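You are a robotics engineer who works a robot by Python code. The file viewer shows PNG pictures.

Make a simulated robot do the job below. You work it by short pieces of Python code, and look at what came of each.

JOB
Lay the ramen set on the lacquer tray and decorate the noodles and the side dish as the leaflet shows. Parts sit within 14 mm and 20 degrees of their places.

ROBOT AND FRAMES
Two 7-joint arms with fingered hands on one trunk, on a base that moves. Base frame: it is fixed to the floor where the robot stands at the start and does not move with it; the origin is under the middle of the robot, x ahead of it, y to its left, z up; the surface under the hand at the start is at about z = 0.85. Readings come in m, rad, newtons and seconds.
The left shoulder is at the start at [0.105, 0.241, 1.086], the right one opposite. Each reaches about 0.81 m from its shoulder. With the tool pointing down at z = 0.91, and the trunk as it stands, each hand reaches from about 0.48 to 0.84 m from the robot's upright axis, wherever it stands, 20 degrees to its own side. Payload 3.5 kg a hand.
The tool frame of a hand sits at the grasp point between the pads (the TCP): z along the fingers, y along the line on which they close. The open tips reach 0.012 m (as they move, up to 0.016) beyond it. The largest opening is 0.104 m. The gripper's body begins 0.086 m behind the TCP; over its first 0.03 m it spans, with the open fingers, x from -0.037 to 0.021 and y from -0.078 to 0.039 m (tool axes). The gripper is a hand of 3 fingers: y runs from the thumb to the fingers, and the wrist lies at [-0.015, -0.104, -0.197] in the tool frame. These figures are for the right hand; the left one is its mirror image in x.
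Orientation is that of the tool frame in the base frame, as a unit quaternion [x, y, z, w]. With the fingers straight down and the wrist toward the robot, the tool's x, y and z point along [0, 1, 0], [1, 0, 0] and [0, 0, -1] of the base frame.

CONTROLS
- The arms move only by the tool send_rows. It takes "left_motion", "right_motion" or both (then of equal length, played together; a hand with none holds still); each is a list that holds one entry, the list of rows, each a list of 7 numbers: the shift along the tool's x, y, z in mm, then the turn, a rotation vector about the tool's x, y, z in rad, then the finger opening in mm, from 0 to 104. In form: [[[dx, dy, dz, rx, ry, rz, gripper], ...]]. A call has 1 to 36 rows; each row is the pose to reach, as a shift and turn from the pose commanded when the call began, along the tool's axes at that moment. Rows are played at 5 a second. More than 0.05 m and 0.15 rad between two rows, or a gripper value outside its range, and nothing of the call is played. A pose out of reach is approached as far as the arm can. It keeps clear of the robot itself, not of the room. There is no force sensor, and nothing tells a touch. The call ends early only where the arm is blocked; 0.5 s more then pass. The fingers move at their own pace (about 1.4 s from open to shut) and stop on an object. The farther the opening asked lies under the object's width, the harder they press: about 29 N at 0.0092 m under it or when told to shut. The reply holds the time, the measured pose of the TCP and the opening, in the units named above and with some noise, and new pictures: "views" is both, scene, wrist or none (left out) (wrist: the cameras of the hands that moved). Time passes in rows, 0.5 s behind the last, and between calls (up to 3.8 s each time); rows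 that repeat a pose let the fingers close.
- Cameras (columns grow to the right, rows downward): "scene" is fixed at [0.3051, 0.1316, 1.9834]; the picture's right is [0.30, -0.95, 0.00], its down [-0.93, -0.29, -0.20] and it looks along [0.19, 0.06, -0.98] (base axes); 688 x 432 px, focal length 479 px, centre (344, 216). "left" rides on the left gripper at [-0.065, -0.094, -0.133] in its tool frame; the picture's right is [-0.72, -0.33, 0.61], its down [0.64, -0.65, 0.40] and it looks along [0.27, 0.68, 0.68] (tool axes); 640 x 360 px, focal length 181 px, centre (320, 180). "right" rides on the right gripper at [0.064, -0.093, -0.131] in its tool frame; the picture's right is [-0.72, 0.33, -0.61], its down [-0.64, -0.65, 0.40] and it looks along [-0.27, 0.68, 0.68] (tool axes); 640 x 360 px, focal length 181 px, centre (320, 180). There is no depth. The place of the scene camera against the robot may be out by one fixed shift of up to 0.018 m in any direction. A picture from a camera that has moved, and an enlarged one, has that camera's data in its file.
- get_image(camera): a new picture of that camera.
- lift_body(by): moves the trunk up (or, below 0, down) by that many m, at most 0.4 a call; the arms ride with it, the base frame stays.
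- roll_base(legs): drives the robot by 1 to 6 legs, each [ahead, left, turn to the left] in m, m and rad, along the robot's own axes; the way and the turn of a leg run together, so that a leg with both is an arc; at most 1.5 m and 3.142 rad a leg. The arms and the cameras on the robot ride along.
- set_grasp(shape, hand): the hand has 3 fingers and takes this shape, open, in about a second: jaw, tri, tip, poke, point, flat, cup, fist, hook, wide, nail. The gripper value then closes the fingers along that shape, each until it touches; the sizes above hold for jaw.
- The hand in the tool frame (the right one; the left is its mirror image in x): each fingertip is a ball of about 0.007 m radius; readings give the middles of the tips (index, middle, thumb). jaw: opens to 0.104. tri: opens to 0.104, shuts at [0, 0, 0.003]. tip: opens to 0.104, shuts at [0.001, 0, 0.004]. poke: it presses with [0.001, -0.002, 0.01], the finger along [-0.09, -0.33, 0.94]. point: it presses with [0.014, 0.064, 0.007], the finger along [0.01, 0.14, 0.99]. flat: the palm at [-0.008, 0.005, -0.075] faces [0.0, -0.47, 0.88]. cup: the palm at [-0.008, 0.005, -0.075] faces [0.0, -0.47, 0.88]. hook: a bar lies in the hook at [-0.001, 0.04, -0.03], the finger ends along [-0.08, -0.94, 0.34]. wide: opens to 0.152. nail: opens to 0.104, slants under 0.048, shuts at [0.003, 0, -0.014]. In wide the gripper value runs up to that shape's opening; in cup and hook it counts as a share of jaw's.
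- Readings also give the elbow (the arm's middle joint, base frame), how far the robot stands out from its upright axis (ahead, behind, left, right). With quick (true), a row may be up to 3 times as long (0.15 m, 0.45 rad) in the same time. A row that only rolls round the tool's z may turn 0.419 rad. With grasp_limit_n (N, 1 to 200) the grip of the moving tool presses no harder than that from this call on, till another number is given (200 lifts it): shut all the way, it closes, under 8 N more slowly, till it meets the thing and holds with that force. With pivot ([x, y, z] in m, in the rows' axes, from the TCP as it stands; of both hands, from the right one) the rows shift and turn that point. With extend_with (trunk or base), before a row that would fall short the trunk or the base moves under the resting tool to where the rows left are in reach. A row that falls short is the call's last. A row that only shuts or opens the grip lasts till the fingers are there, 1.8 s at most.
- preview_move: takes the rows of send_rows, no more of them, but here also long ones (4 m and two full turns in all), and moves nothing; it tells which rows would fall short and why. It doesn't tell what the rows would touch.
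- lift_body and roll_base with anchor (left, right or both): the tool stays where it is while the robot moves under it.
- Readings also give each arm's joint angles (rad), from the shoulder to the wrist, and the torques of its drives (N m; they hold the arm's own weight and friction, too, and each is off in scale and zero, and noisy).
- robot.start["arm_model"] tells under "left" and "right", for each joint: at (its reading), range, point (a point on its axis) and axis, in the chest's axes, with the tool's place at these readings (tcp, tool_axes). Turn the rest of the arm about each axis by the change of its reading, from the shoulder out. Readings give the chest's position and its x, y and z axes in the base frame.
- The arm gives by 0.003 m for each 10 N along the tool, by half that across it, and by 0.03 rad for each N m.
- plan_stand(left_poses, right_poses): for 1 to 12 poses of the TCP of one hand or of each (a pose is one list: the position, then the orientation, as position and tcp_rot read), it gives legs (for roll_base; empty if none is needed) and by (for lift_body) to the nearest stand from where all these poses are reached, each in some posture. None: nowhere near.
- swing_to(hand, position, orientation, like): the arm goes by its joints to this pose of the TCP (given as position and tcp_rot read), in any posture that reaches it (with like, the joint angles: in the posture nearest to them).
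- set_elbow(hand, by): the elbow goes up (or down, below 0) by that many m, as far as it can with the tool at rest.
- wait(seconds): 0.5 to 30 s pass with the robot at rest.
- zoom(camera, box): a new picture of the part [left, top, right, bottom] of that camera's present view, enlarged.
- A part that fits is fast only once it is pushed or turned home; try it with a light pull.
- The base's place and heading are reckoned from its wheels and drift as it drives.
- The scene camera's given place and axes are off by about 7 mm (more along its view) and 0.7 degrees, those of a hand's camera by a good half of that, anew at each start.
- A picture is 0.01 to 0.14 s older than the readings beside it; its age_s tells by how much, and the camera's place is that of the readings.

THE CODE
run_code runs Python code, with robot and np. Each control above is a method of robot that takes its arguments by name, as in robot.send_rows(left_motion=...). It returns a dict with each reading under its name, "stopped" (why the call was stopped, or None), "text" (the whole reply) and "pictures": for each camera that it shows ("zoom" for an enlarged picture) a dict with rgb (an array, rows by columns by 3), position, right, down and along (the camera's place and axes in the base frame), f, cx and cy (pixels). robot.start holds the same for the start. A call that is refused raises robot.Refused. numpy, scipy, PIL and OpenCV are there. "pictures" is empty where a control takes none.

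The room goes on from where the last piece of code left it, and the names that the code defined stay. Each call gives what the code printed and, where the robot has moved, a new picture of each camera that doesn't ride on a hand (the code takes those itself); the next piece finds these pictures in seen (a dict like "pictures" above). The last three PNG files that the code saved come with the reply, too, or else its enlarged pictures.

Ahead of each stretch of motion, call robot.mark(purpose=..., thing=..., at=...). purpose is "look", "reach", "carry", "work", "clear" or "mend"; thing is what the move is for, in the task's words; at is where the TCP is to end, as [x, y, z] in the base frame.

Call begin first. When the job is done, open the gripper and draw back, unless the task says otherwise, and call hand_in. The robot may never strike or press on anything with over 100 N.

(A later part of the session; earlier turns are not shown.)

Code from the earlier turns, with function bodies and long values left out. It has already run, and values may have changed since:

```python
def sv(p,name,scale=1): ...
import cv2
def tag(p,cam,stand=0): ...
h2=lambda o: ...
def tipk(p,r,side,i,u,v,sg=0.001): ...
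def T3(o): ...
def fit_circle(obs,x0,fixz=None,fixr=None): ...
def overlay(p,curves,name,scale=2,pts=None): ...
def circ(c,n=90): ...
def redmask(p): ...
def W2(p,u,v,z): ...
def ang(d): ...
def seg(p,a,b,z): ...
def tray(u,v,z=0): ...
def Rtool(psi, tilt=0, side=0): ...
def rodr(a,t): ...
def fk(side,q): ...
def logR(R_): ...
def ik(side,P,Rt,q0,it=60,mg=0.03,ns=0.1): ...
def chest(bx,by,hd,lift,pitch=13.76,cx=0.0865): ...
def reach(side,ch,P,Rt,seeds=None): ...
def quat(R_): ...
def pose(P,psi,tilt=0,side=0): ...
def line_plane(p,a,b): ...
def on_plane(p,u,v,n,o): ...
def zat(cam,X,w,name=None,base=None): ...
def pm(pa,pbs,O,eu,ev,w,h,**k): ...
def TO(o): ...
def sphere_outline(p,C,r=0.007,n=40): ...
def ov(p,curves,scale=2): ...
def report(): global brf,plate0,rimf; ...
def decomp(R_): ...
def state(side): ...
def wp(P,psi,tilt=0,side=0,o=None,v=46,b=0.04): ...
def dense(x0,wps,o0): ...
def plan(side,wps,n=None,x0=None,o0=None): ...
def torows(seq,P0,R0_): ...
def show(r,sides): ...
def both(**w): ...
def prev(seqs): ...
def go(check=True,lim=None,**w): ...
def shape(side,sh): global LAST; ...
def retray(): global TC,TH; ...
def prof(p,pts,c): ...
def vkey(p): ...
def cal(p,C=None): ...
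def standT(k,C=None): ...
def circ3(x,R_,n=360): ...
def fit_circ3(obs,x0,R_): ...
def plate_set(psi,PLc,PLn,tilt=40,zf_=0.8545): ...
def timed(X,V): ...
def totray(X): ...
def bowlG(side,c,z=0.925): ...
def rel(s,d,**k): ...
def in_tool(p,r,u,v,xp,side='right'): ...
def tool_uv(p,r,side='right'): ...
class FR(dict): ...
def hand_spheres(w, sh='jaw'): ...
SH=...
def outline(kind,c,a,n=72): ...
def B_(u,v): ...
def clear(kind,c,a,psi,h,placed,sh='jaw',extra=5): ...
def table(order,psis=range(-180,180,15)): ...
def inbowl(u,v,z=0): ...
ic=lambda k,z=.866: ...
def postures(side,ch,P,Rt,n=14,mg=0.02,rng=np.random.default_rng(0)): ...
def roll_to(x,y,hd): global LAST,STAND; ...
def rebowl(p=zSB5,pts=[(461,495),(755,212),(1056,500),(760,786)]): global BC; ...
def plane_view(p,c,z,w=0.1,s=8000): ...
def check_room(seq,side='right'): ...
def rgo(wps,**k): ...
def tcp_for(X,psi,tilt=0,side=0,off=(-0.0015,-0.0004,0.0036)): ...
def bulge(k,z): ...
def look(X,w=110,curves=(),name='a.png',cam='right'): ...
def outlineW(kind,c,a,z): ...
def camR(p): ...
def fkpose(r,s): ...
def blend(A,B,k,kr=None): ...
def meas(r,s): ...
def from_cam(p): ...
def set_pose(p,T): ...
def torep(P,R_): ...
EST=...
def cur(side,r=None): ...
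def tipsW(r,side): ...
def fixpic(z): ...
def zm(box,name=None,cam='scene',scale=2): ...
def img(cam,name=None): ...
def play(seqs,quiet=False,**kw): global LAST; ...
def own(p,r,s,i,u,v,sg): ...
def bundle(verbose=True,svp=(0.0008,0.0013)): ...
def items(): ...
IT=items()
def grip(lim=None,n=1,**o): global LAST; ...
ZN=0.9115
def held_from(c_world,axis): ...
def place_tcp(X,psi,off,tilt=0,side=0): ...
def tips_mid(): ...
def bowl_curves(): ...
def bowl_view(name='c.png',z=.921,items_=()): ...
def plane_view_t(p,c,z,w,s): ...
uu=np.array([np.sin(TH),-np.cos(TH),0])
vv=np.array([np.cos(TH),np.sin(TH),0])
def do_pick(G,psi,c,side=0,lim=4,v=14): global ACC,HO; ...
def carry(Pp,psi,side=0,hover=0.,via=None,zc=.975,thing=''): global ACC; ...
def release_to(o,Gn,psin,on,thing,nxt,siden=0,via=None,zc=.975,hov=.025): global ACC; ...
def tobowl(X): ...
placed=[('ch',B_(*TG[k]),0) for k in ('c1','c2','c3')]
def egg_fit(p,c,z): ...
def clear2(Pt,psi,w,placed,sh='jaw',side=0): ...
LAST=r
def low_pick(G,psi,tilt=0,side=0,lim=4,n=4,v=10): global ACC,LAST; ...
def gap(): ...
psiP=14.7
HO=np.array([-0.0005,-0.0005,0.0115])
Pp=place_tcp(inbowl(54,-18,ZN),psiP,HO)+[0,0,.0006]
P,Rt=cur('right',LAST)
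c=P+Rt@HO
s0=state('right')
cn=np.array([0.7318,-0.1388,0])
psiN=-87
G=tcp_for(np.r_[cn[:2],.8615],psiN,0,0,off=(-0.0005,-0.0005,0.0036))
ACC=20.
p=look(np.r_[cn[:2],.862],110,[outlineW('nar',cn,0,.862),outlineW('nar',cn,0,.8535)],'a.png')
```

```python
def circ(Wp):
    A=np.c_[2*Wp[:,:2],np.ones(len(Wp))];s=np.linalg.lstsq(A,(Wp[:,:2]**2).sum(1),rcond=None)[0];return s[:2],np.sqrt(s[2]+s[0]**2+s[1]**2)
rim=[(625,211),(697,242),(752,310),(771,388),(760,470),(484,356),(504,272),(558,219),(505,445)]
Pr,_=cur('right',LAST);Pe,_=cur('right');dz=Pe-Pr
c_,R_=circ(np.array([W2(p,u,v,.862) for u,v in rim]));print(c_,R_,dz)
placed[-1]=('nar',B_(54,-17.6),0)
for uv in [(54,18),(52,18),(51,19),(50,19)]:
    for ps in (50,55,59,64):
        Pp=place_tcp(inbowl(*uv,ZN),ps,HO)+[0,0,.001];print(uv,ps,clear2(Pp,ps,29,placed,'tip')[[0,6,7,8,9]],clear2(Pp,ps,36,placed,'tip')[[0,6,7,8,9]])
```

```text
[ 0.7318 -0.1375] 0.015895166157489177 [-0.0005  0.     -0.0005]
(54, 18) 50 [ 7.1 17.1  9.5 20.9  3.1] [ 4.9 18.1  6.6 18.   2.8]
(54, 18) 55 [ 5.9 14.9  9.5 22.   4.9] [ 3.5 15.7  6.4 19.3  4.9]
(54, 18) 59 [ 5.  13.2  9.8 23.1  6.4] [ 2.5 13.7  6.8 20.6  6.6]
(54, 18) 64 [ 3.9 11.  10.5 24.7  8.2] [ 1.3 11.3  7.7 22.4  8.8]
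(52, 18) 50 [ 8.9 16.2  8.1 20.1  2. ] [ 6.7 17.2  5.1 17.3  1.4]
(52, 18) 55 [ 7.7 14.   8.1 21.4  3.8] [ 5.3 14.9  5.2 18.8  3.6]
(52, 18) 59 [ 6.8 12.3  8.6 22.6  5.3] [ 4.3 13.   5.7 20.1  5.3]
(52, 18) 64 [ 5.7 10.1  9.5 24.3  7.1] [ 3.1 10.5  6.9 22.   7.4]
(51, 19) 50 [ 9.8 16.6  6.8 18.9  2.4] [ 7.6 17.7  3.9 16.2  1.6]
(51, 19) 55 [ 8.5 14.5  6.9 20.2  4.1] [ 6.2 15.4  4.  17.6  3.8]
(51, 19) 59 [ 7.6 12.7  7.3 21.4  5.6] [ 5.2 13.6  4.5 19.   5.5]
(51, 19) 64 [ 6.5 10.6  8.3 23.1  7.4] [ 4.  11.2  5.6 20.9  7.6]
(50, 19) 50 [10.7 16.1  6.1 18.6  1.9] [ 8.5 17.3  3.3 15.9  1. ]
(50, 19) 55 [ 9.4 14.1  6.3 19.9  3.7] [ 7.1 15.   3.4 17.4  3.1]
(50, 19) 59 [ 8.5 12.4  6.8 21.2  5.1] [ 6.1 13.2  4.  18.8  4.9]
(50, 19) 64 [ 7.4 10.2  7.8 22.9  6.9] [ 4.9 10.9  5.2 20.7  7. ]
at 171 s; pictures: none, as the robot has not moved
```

```python
cn=np.array([0.7316,-0.1377,0])
G=tcp_for(np.r_[cn[:2],.8616],psiN,0,0,off=(-0.0003,0.0,0.0036));print(G)
robot.mark(purpose='reach',thing='second naruto slice',at=[float(a) for a in G])
low_pick(G,psiN,n=2)
psiP=59;HO=np.array([-0.0005,0.0003,0.0115])
Pp=place_tcp(inbowl(52,18,ZN),psiP,HO)+[0,0,.001]
robot.mark(purpose='carry',thing='second naruto slice',at=[float(a) for a in Pp]);s0=state('right');ACC=14.
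rgo([wp(s0[:3]+[0,0,.012],*s0[3:],v=6,b=.004),wp(s0[:3]+[-0.003,0.0,.035],*s0[3:],v=14)])
print(gap(),LAST['right_width'],LAST['right_fingertips'])
P,Rt=cur('right',LAST);c=P+Rt@HO
p=look(c+[0,0,.008],110,[outlineW('nar',c,0,c[2]+.0085)],'b.png')
if gap()>26.5:
    ACC=16.
    rgo([wp([0.69,-0.10,.96],-70,0,0,b=.05),wp([0.635,0.07,.98],-5,0,0,b=.1),wp([Pp[0],Pp[1],.975],psiP,0,0,b=.025),wp(Pp+[0,0,.012],psiP,0,0,v=20)])
    print(gap(),LAST['right_fingertips'])
    X=inbowl(52,18,ZN+.01)
    p=look(X,130,[outlineW('nar',X,0,ZN+.0215)],'a.png')
```

```text
[ 0.7319 -0.1377  0.8652]
  off mm [1.3 0.  1. ] mrad [-1. -2.  1.]
right at [  0.7324  -0.1377   0.8656 -86.9679   0.0308   0.0504] w 0.042 elbow [0.4445, -0.1288, 1.093] q [1.929, 0.881, -1.82, 1.194, 1.098, -1.689, 1.953]
t 172.4 chest [0.1542, 0.2911, 1.0837] stopped None []
 torques [9.76, -0.67, 4.91, -1.1, -0.33, 0.02, 0.04] [0.7298, -0.1417, 0.8661]
right w 0.0264 tips [[0.0006, 0.022, 0.0035], [-0.0093, -0.005, -0.0471], [0.0001, -0.0214, 0.0031]] off [ 0.5 -0.6  1.5] t 173.4
 torques [9.8, -1.5, 4.51, -0.5, 0.09, -0.14, 0.03]
room (sill/wall, leaflet, lowest): {'wrist': (np.float64(0.22), np.float64(0.112), np.float64(1.013)), 'cam': (np.float64(0.23), np.float64(0.028), np.float64(0.974)), 'knuckle': (np.float64(0.111), np.float64(1.0), np.float64(0.894)), 'palm': (np.float64(0.159), np.float64(1.0), np.float64(0.939))}
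5 rows: every row is in reach
right fingertips at the last pose, as now bent (base frame): [[0.727, -0.163, 0.896], [0.717, -0.138, 0.947], [0.725, -0.12, 0.897]]
  off mm [0.2 0.5 0.1] mrad [-1. -2.  1.]
right at [  0.729   -0.1375   0.9003 -86.9704   0.0228   0.0495] w 0.0251 elbow [0.4406, -0.1317, 1.1094] q [1.988, 0.895, -1.792, 1.216, 1.098, -1.761, 1.916]
t 174.7 chest [0.1543, 0.291, 1.0836] stopped None []
27.800000000000004 0.0251 [[0.0001, 0.0204, 0.0043], [-0.0079, -0.0029, -0.0551], [0.0001, -0.0214, 0.0031]]
room (sill/wall, leaflet, lowest): {'wrist': (np.float64(0.224), np.float64(0.137), np.float64(1.049)), 'cam': (np.float64(0.235), np.float64(0.053), np.float64(1.01)), 'knuckle': (np.float64(0.112), np.float64(0.131), np.float64(0.93)), 'palm': (np.float64(0.162), np.float64(0.184), np.float64(0.975))}
22 rows: every row is in reach
right fingertips at the last pose, as now bent (base frame): [[0.622, 0.237, 0.931], [0.617, 0.212, 0.99], [0.601, 0.201, 0.932]]
  off mm [ 1.4  0.2 -1.4] mrad [-2. -1. -1.]
right at [ 0.6136  0.222   0.9354 58.9873 -0.0306 -0.0383] w 0.0252 elbow [0.4425, -0.128, 1.1167] q [2.012, 0.881, -1.623, 1.948, 1.592, -0.981, 0.211]
t 179.6 chest [0.1547, 0.2922, 1.0806] stopped None []
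27.000000000000004 [[0.0001, 0.0204, 0.0043], [-0.0079, -0.0029, -0.0551], [0.0013, -0.0206, 0.0039]]
at 180 s; pictures: scene, b.png, a.png
```

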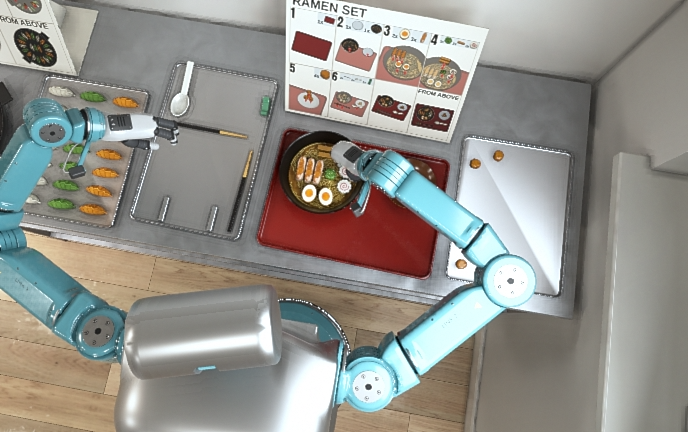

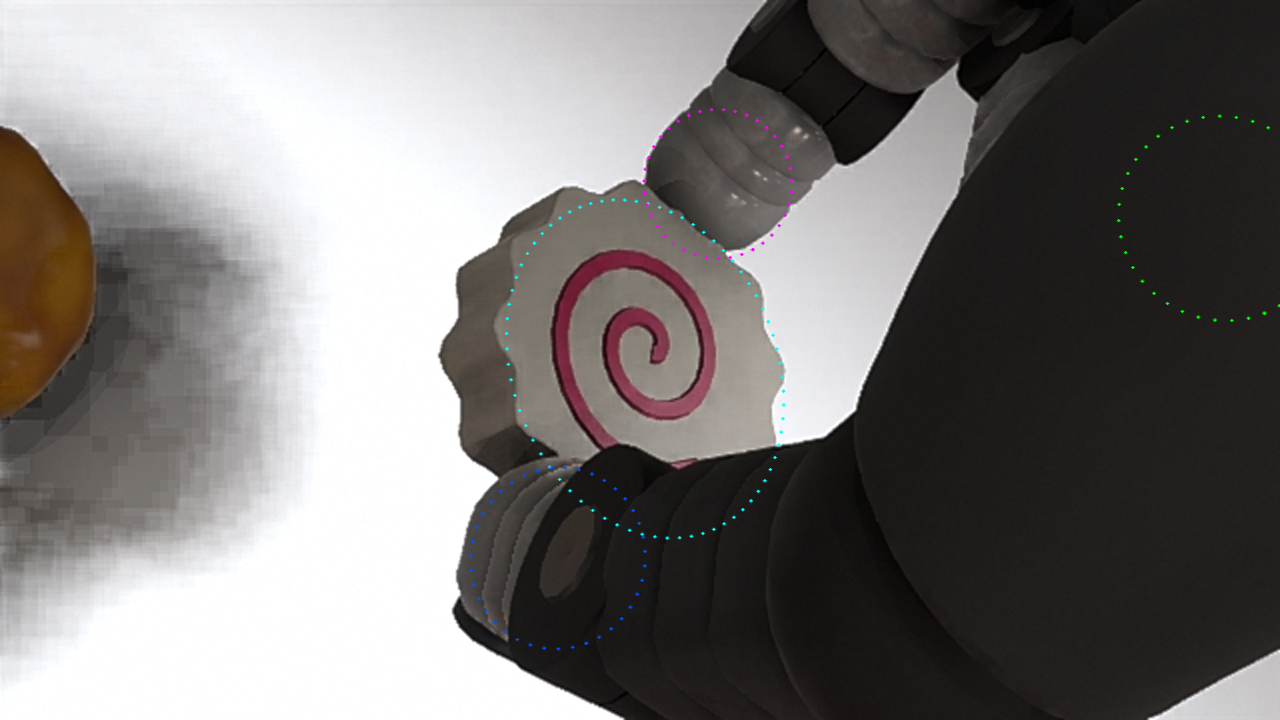

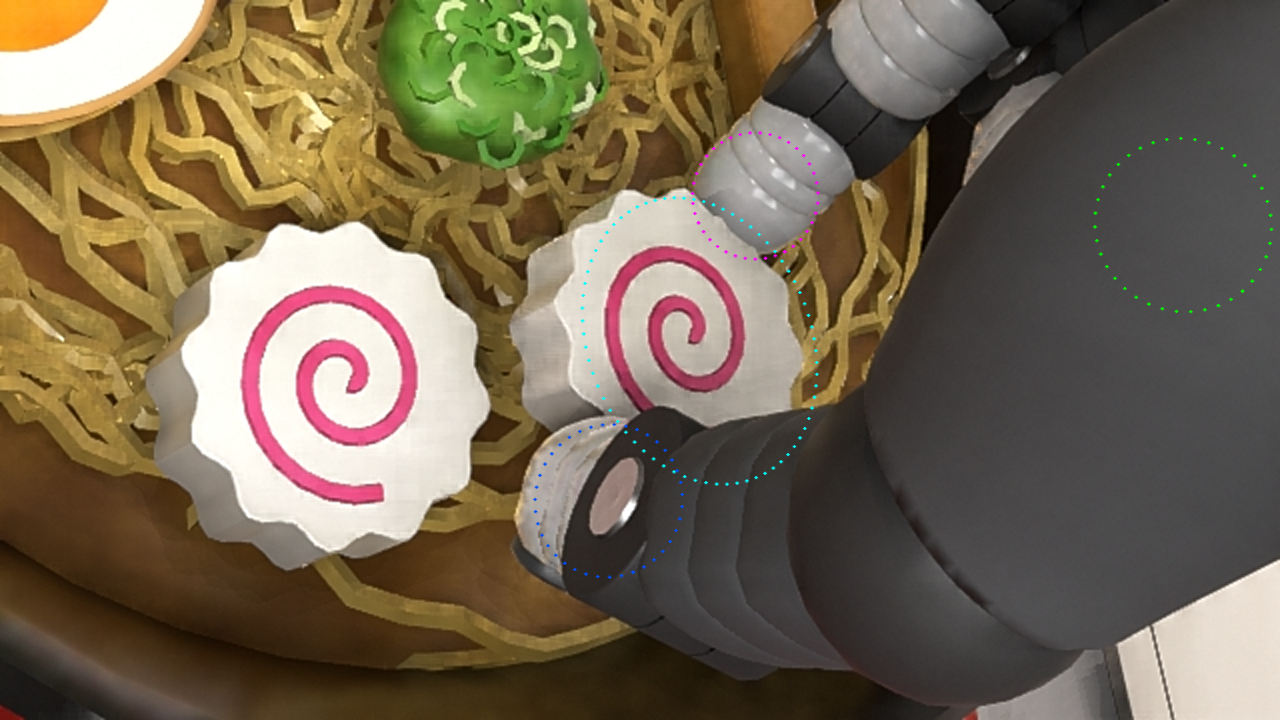

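```python
Pp=Pp+vv*.001
ACC=16.;play(both(right=[wp(Pp,psiP,0,0,v=7)]));print(LAST['right_width'],LAST['right_joint torques'])
s0=state('right');robot.mark(purpose='clear',thing='second naruto slice',at=[float(a) for a in s0[:3]+[0,0,.05]]);grip(right=37)
placed.append(('nar',B_(52,18),0))
p=look(X,130,[outlineW('nar',X,0,ZN+.0085)],'a.png')
zm([280,62,372,120],'b.png')
zm([400,80,470,135],'c.png');None
```

```text
off mm [1.4 0.5 1. ] mrad [-0. -2. -1.]
right at [ 0.6146  0.2222  0.9244 58.9756  0.0224 -0.0483] w 0.0246 elbow [0.4419, -0.1299, 1.1113] q [1.991, 0.883, -1.63, 1.951, 1.566, -0.962, 0.215]
t 180.5 chest [0.1547, 0.2922, 1.0807] stopped None []
0.0246 [8.26, -0.19, 5.81, -0.34, 0.04, 0.23, 0.14]
right w 0.0398 tips [[-0.0003, 0.0265, 0.0043], [-0.0091, -0.0031, -0.0483], [-0.0001, -0.0269, 0.0029]] off [-0.4  0.3  0.1] t 182.0
at 182 s; pictures: scene, a.png, b.png, c.png
```

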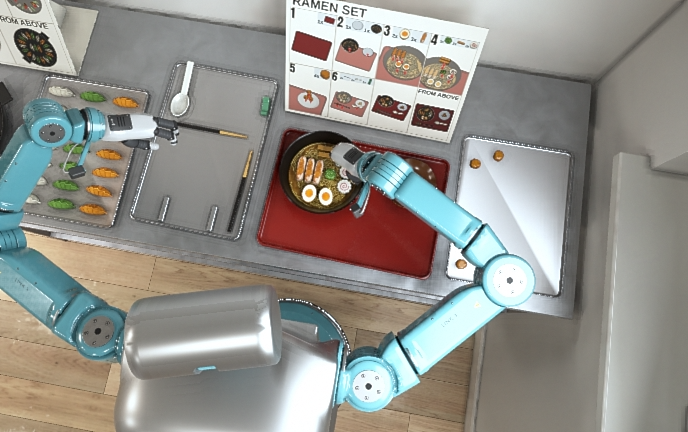

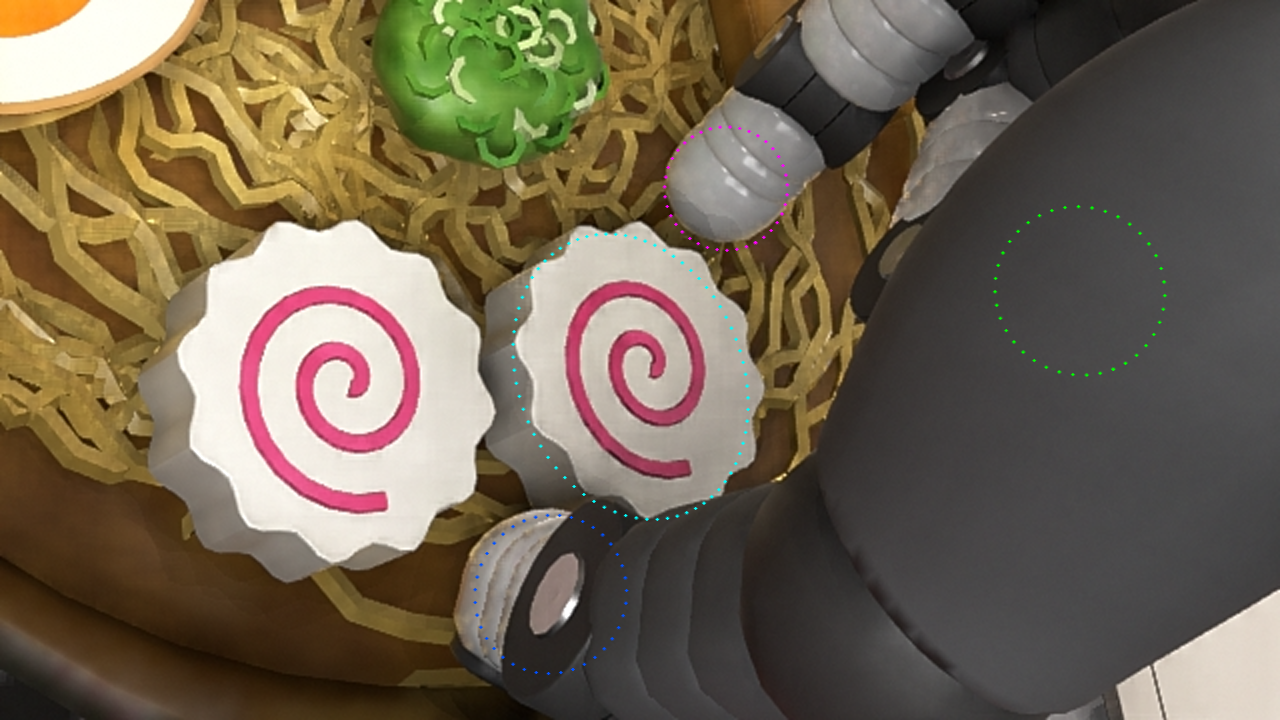

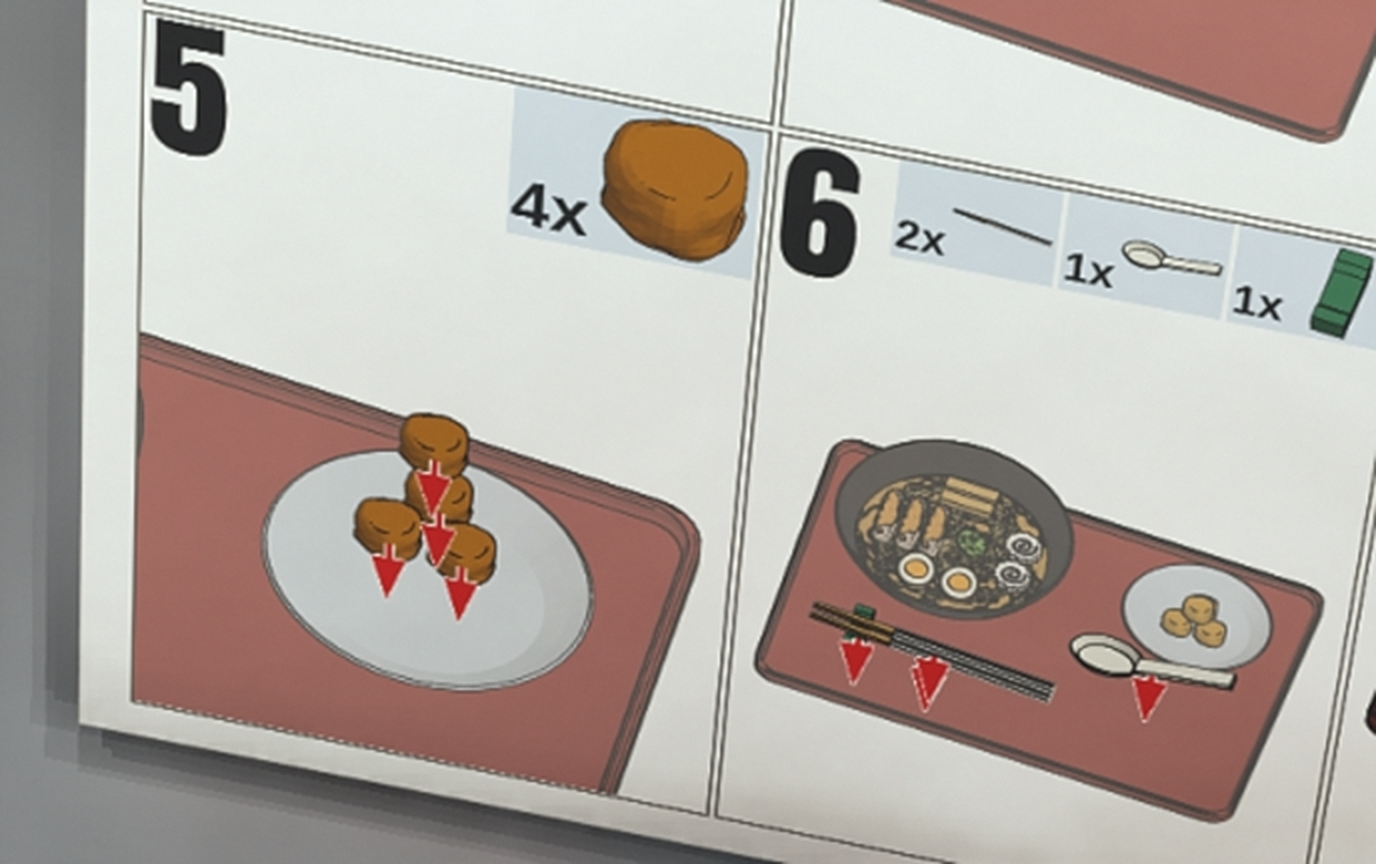

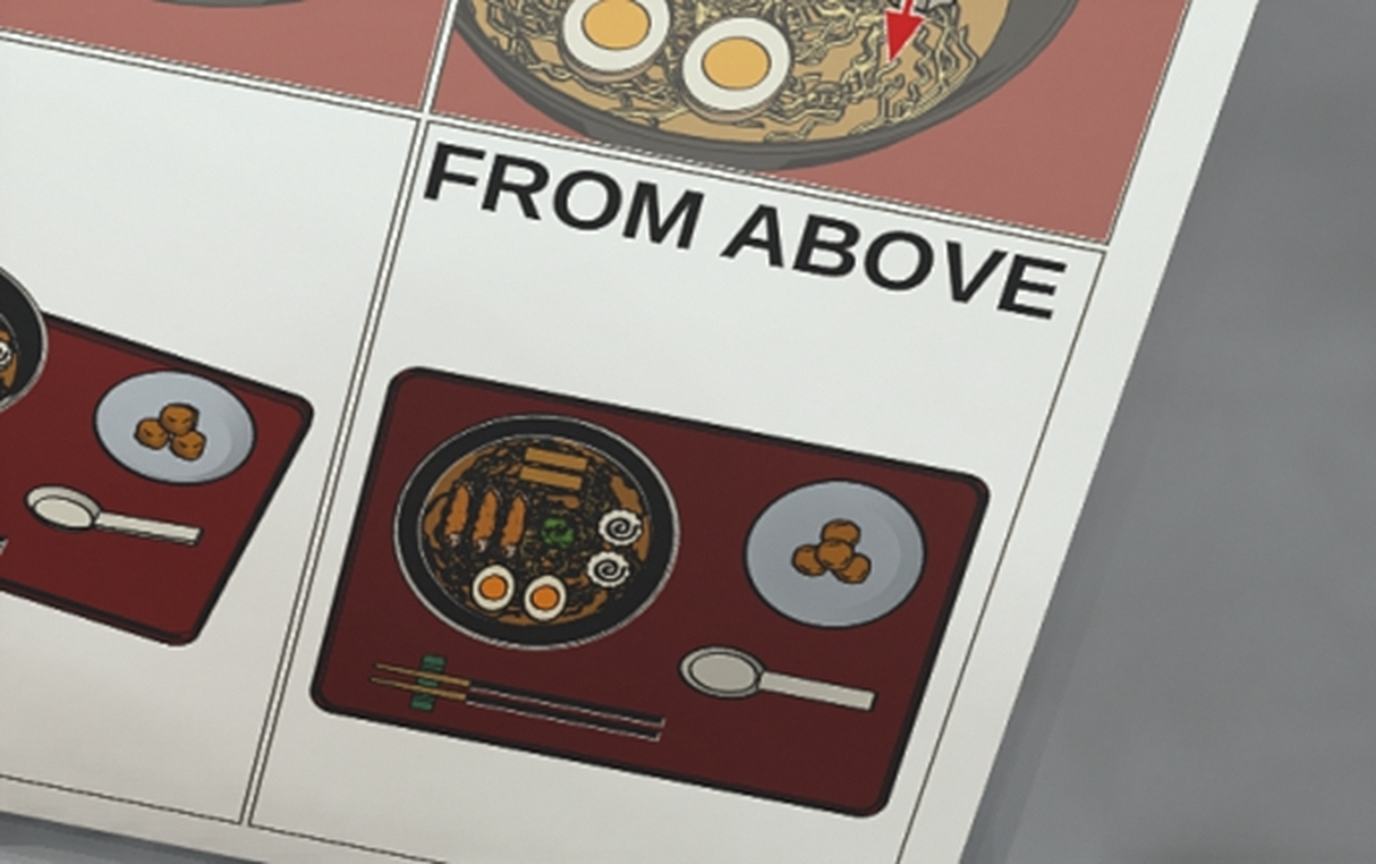

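```python
ims=[]
for k in ('k1','k2','k3','k4'):
    X=np.r_[IT[k][0][:2],.873];q=zat('scene',X,60);ims.append(plane_view_t(q,X,.873,.05,8000))
sv(np.hstack(ims),'a.png')
zm([305,60,345,88],'b.png')
zm([425,102,465,128],'c.png');None
```

```text
at 182 s; pictures: a.png, b.png, c.png
```

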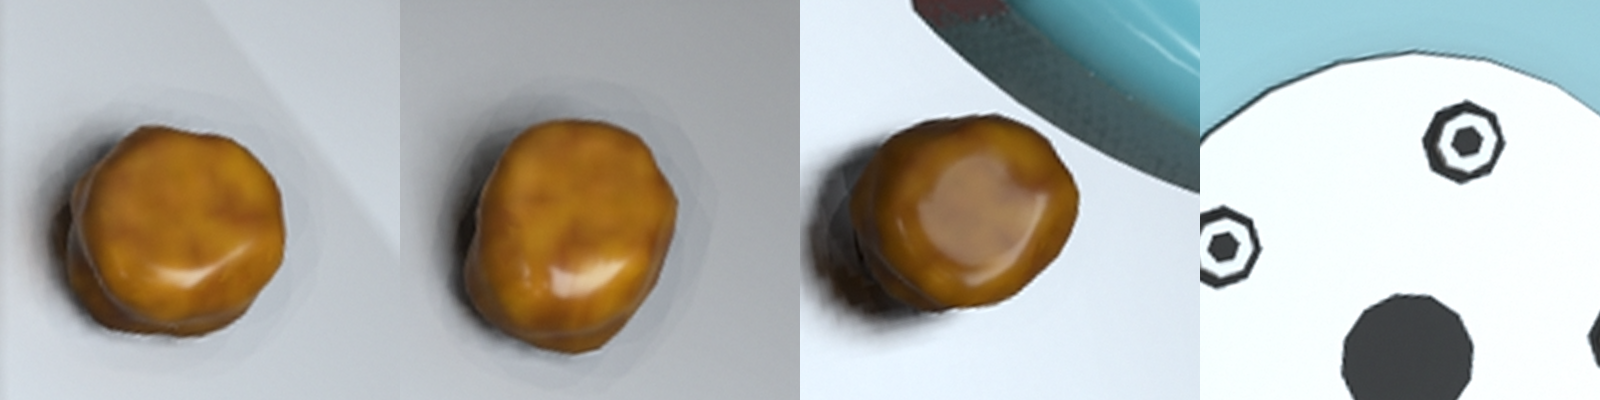

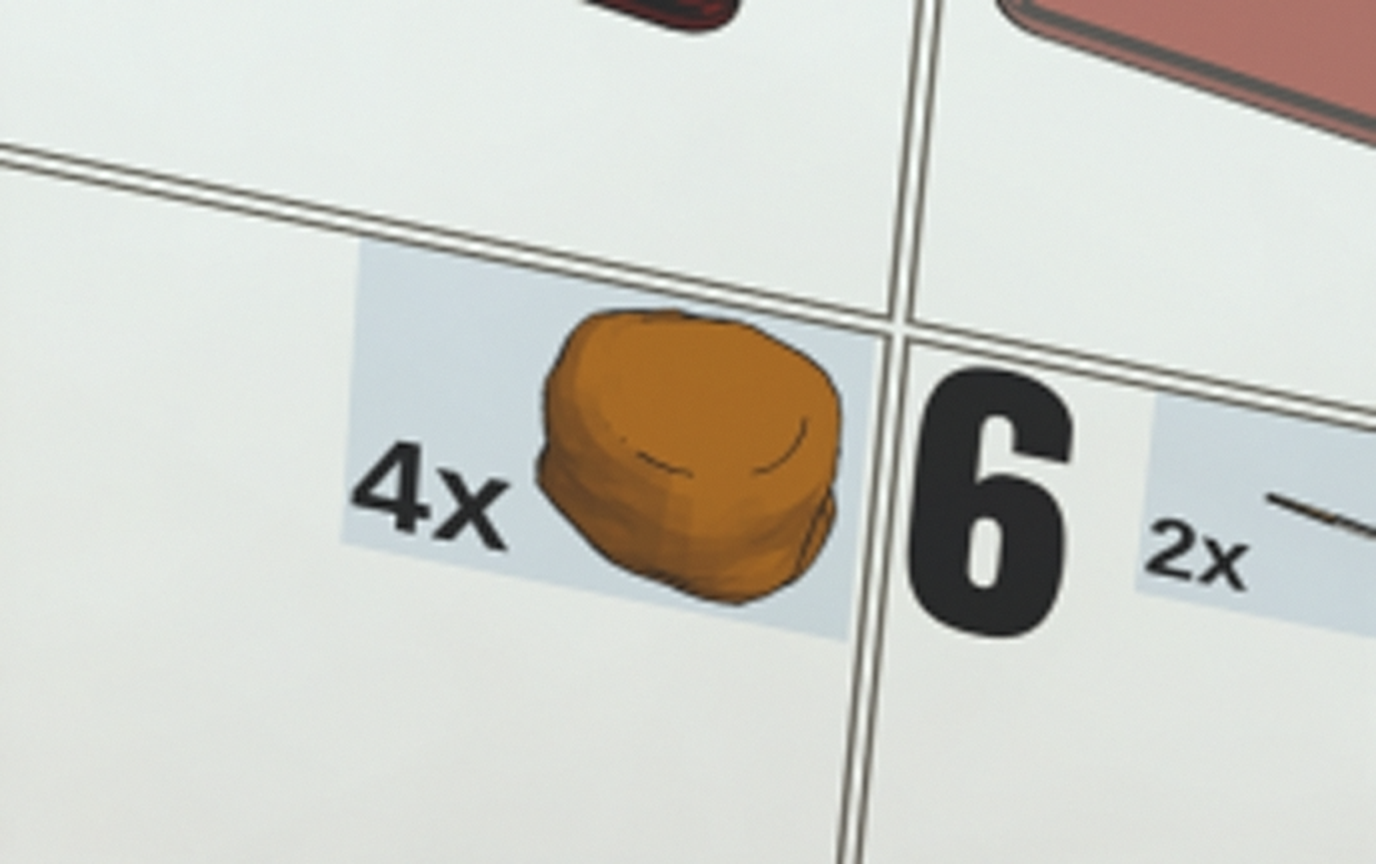

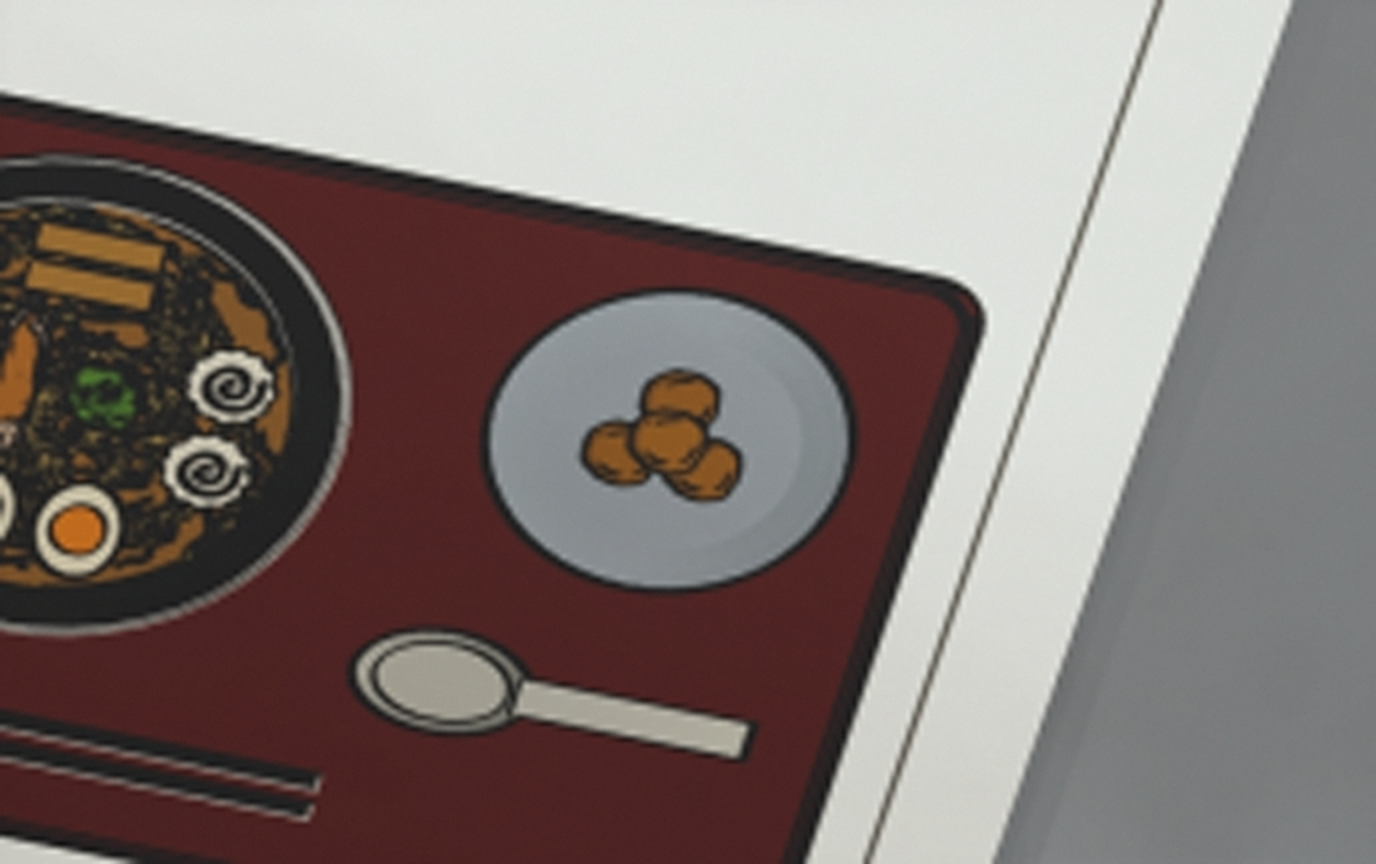

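```python
SH['kar']=('ell',13,13,20)
ck=np.array([0.7412,-0.0693,0]);psiK=35
G=tcp_for(np.r_[ck[:2],.8655],psiK,0,0,off=(-0.0003,0.0,0.0036))
s0=state('right');robot.mark(purpose='reach',thing='karaage',at=[float(a) for a in G]);ACC=20.
rgo([wp([s0[0],s0[1]+.002,.975],*s0[3:],v=20,b=.018),wp([0.68,0.07,.972],46,0,0,o=38,b=.1),wp(G+[0,0.005,.06],psiK,0,0,b=.03),wp(G+[0,0,.024],psiK,0,0,v=16)])
print(LAST['right_fingertips'],LAST['right_joint torques'])
p=look(np.r_[ck[:2],.866],110,[outlineW('kar',ck,0,.8715),outlineW('kar',ck,0,.8555)],'a.png')
pP=img('right','b.png')
bowl_view('c.png',.921,['m1','m2','n1','n2']);None
```

```text
room (sill/wall, leaflet, lowest): {'wrist': (np.float64(0.118), np.float64(0.238), np.float64(1.037)), 'cam': (np.float64(0.213), np.float64(0.24), np.float64(0.998)), 'knuckle': (np.float64(0.225), np.float64(0.051), np.float64(0.918)), 'palm': (np.float64(0.167), np.float64(0.133), np.float64(0.963))}
13 rows: every row is in reach
right fingertips at the last pose, as now bent (base frame): [[0.76, -0.057, 0.888], [0.74, -0.083, 0.94], [0.716, -0.088, 0.889]]
  off mm [-0.   0.2 -0.7] mrad [0. 1. 2.]
right at [ 0.741  -0.069   0.8928 35.0357 -0.0097  0.0076] w 0.0393 elbow [0.385, -0.1882, 1.0817] q [1.848, 1.169, -1.578, 1.29, 1.827, -0.993, -0.424]
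t 185.1 chest [0.1547, 0.2918, 1.0834] stopped None []
[[0.0001, 0.0264, 0.0035], [-0.0088, -0.0036, -0.0465], [-0.0001, -0.0269, 0.0029]] [8.82, 0.58, 6.57, -0.04, 0.19, 0.49, 0.17]
at 185 s; pictures: scene, a.png, b.png, c.png
```

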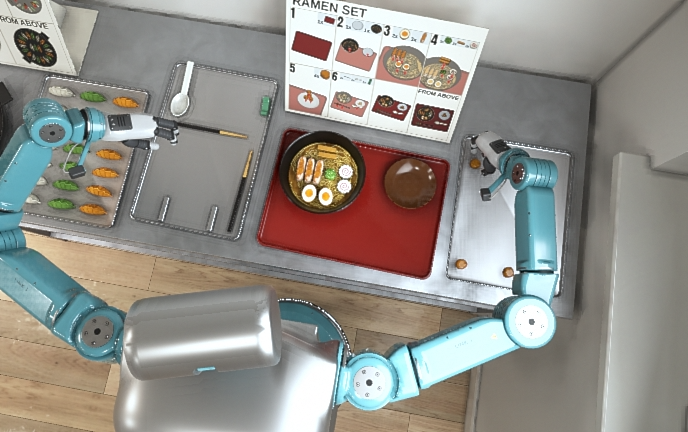

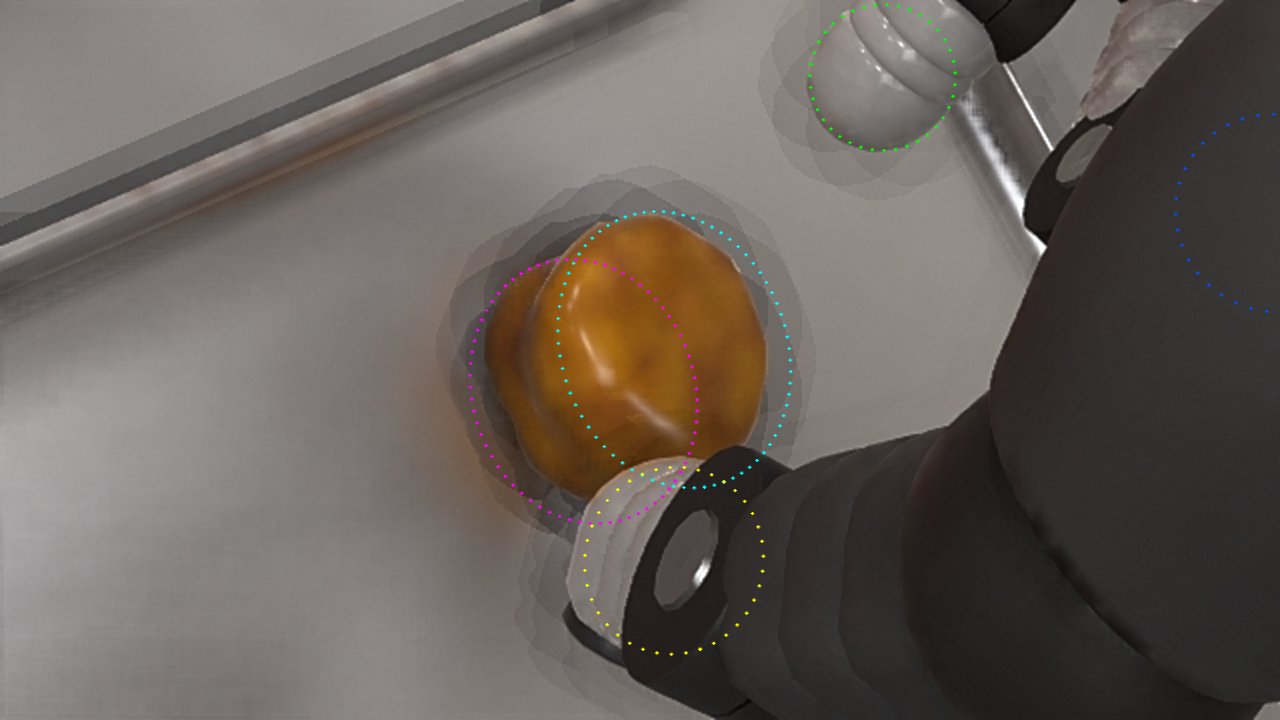

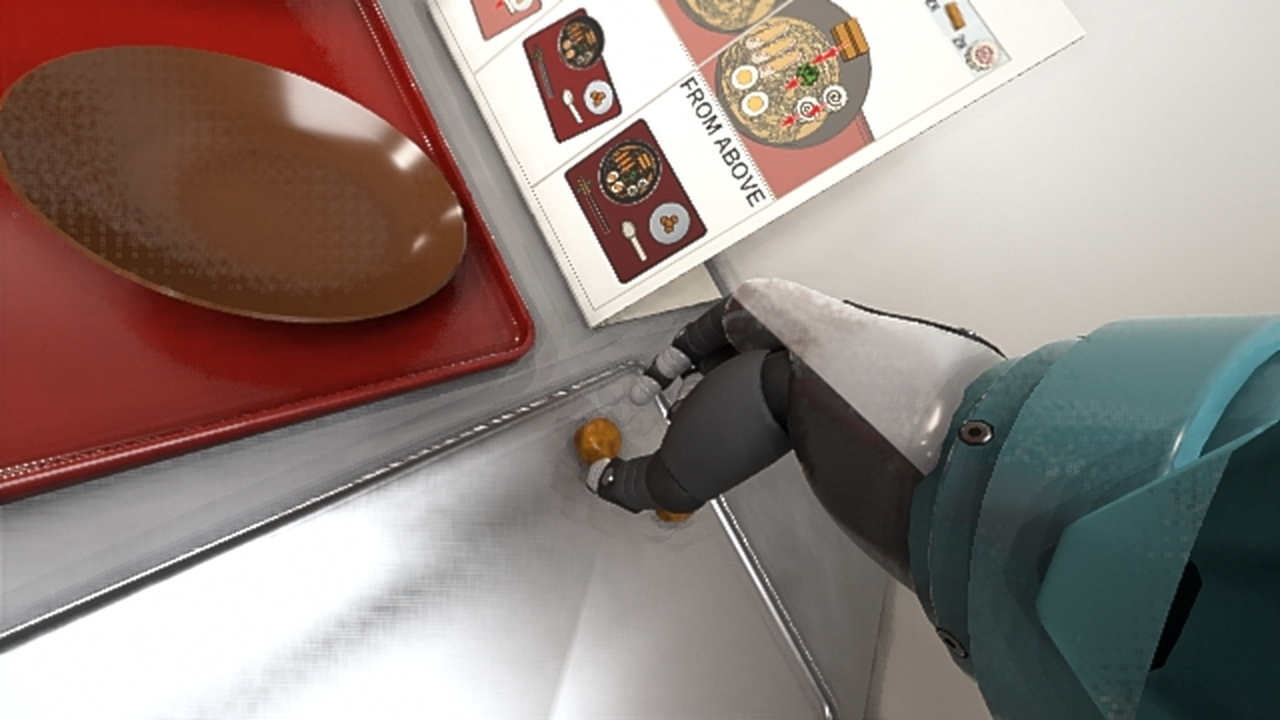

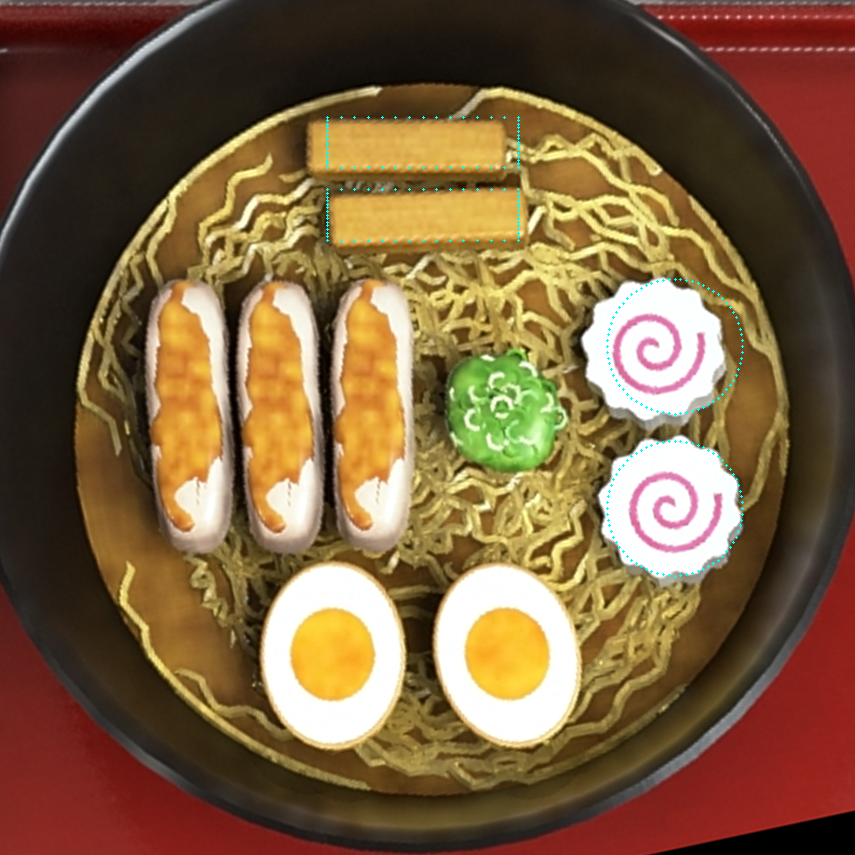

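```python
PC=np.array([0.6417,0.072,0])
ps=zat('scene',np.r_[PC[:2],.87],100)
ph=zm([0,0,260,170],None,'right')
def st(im,lo=2,hi=98,mask=None):
    g=im.astype(float);g=cv2.GaussianBlur(g,(0,0),2.0);h,w=g.shape[:2];c=g[h//4:3*h//4,w//4:3*w//4];a,b=np.percentile(c,lo,axis=(0,1)),np.percentile(c,hi,axis=(0,1));return np.clip((g-a)/(b-a)*200+25,0,255).astype(np.uint8)
rows=[]
for q in (ps,ph):
    r_=[]
    for z in (.879,.860):
        im=plane_view_t(q,PC,z,.14,4500);im=st(im,2,85) if z<.87 else im.copy()
        for R_ in ((.062,) if z>.87 else (.031,)):
            for t in np.linspace(0,2*np.pi,60): cv2.circle(im,(int(315+R_*4500*np.cos(t)),int(315+R_*4500*np.sin(t))),1,(0,255,255),-1)
        r_.append(im)
    rows.append(np.hstack(r_))
sv(np.vstack(rows),'a.png')
```

```text
at 185 s; pictures: a.png
```

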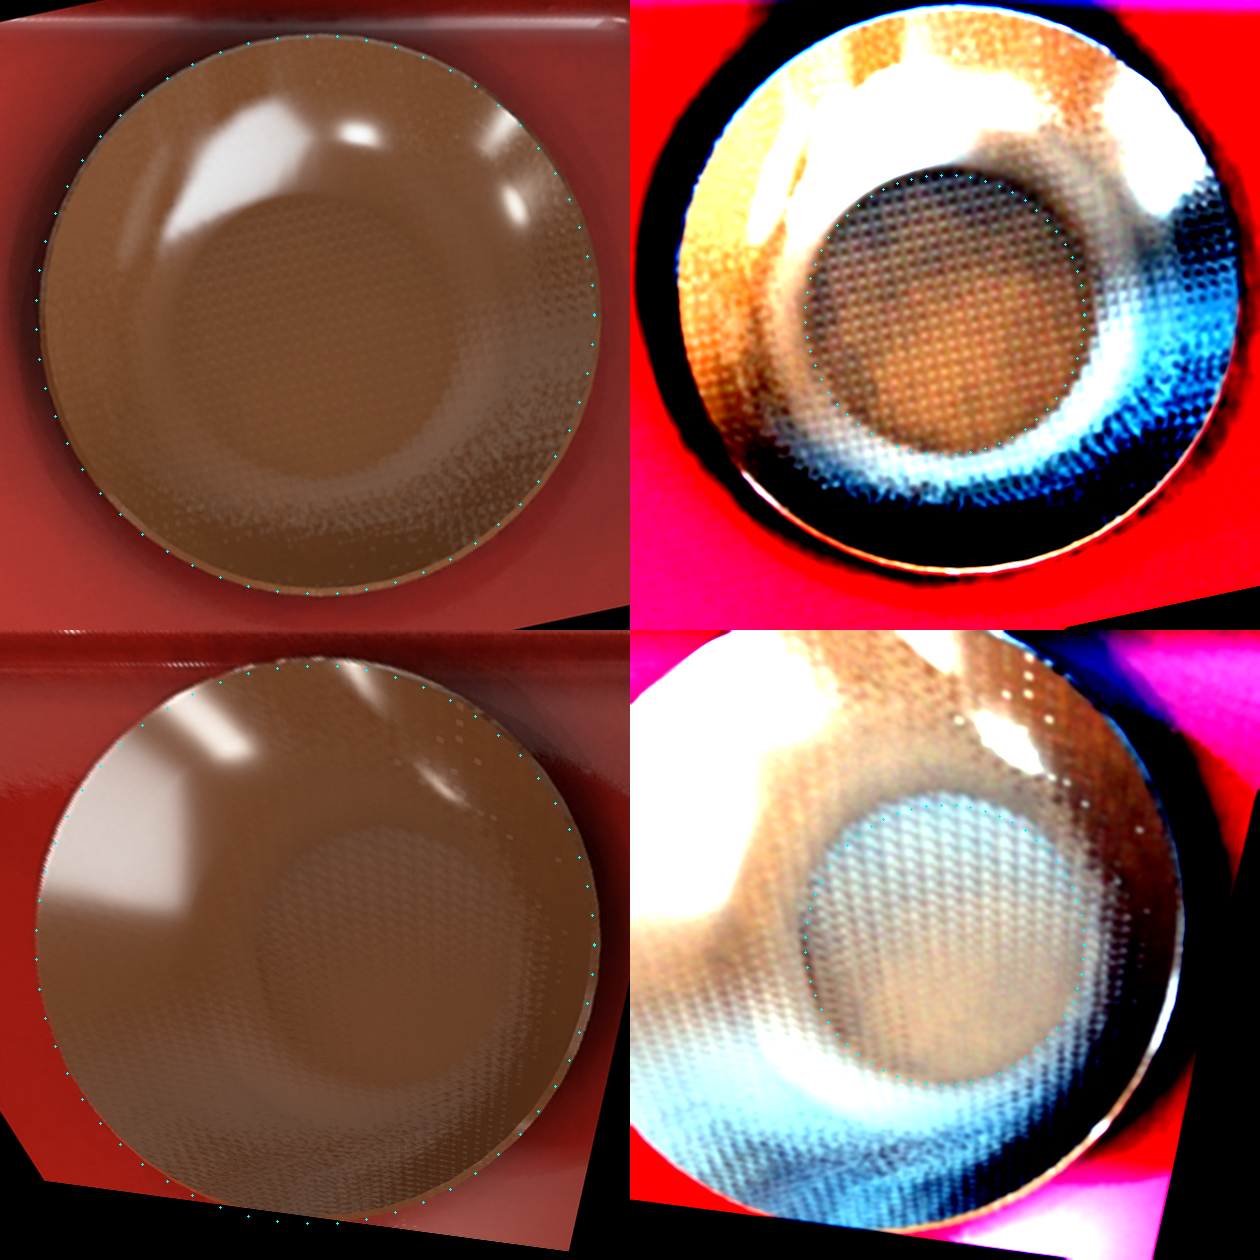

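```python
PC=np.array([0.6422,0.0711,0]);ZP=0.860
def onplate(u,v,z): return np.r_[PC[:2]+(u*uu[:2]+v*vv[:2])/1000,z]
SH['kar']=('ell',12.2,12.2,18)
ck=np.array([0.7410,-0.0688,0])
G=tcp_for(np.r_[ck[:2],.8645],psiK,0,0,off=(0,0.0,0.0036))
robot.mark(purpose='reach',thing='karaage',at=[float(a) for a in G])
low_pick(G,psiK,n=1,v=12);print(gap())
p=look(np.r_[ck[:2],.866],110,[outlineW('kar',ck,0,.8705),outlineW('kar',ck,0,.8555)],'a.png')
```

```text
off mm [-0.2 -0.6 -0.7] mrad [-0.  0.  2.]
right at [ 0.7409 -0.069   0.8678 35.0437 -0.007   0.0009] w 0.0393 elbow [0.384, -0.1892, 1.0748] q [1.792, 1.169, -1.58, 1.29, 1.831, -0.937, -0.443]
t 186.0 chest [0.1547, 0.2918, 1.0834] stopped None []
 torques [8.94, 1.51, 6.65, 0.03, 0.21, 0.48, 0.16] [0.7372, -0.074, 0.8676]
right w 0.025 tips [[-0.0002, 0.0199, 0.0042], [-0.0087, -0.0044, -0.053], [-0.0004, -0.0171, 0.0034]] off [-0.4 -0.6 -0.7] t 187.8
 torques [9.16, 0.63, 6.76, -0.34, 0.25, 0.43, 0.11]
23.000000000000007
at 188 s; pictures: scene, a.png
```

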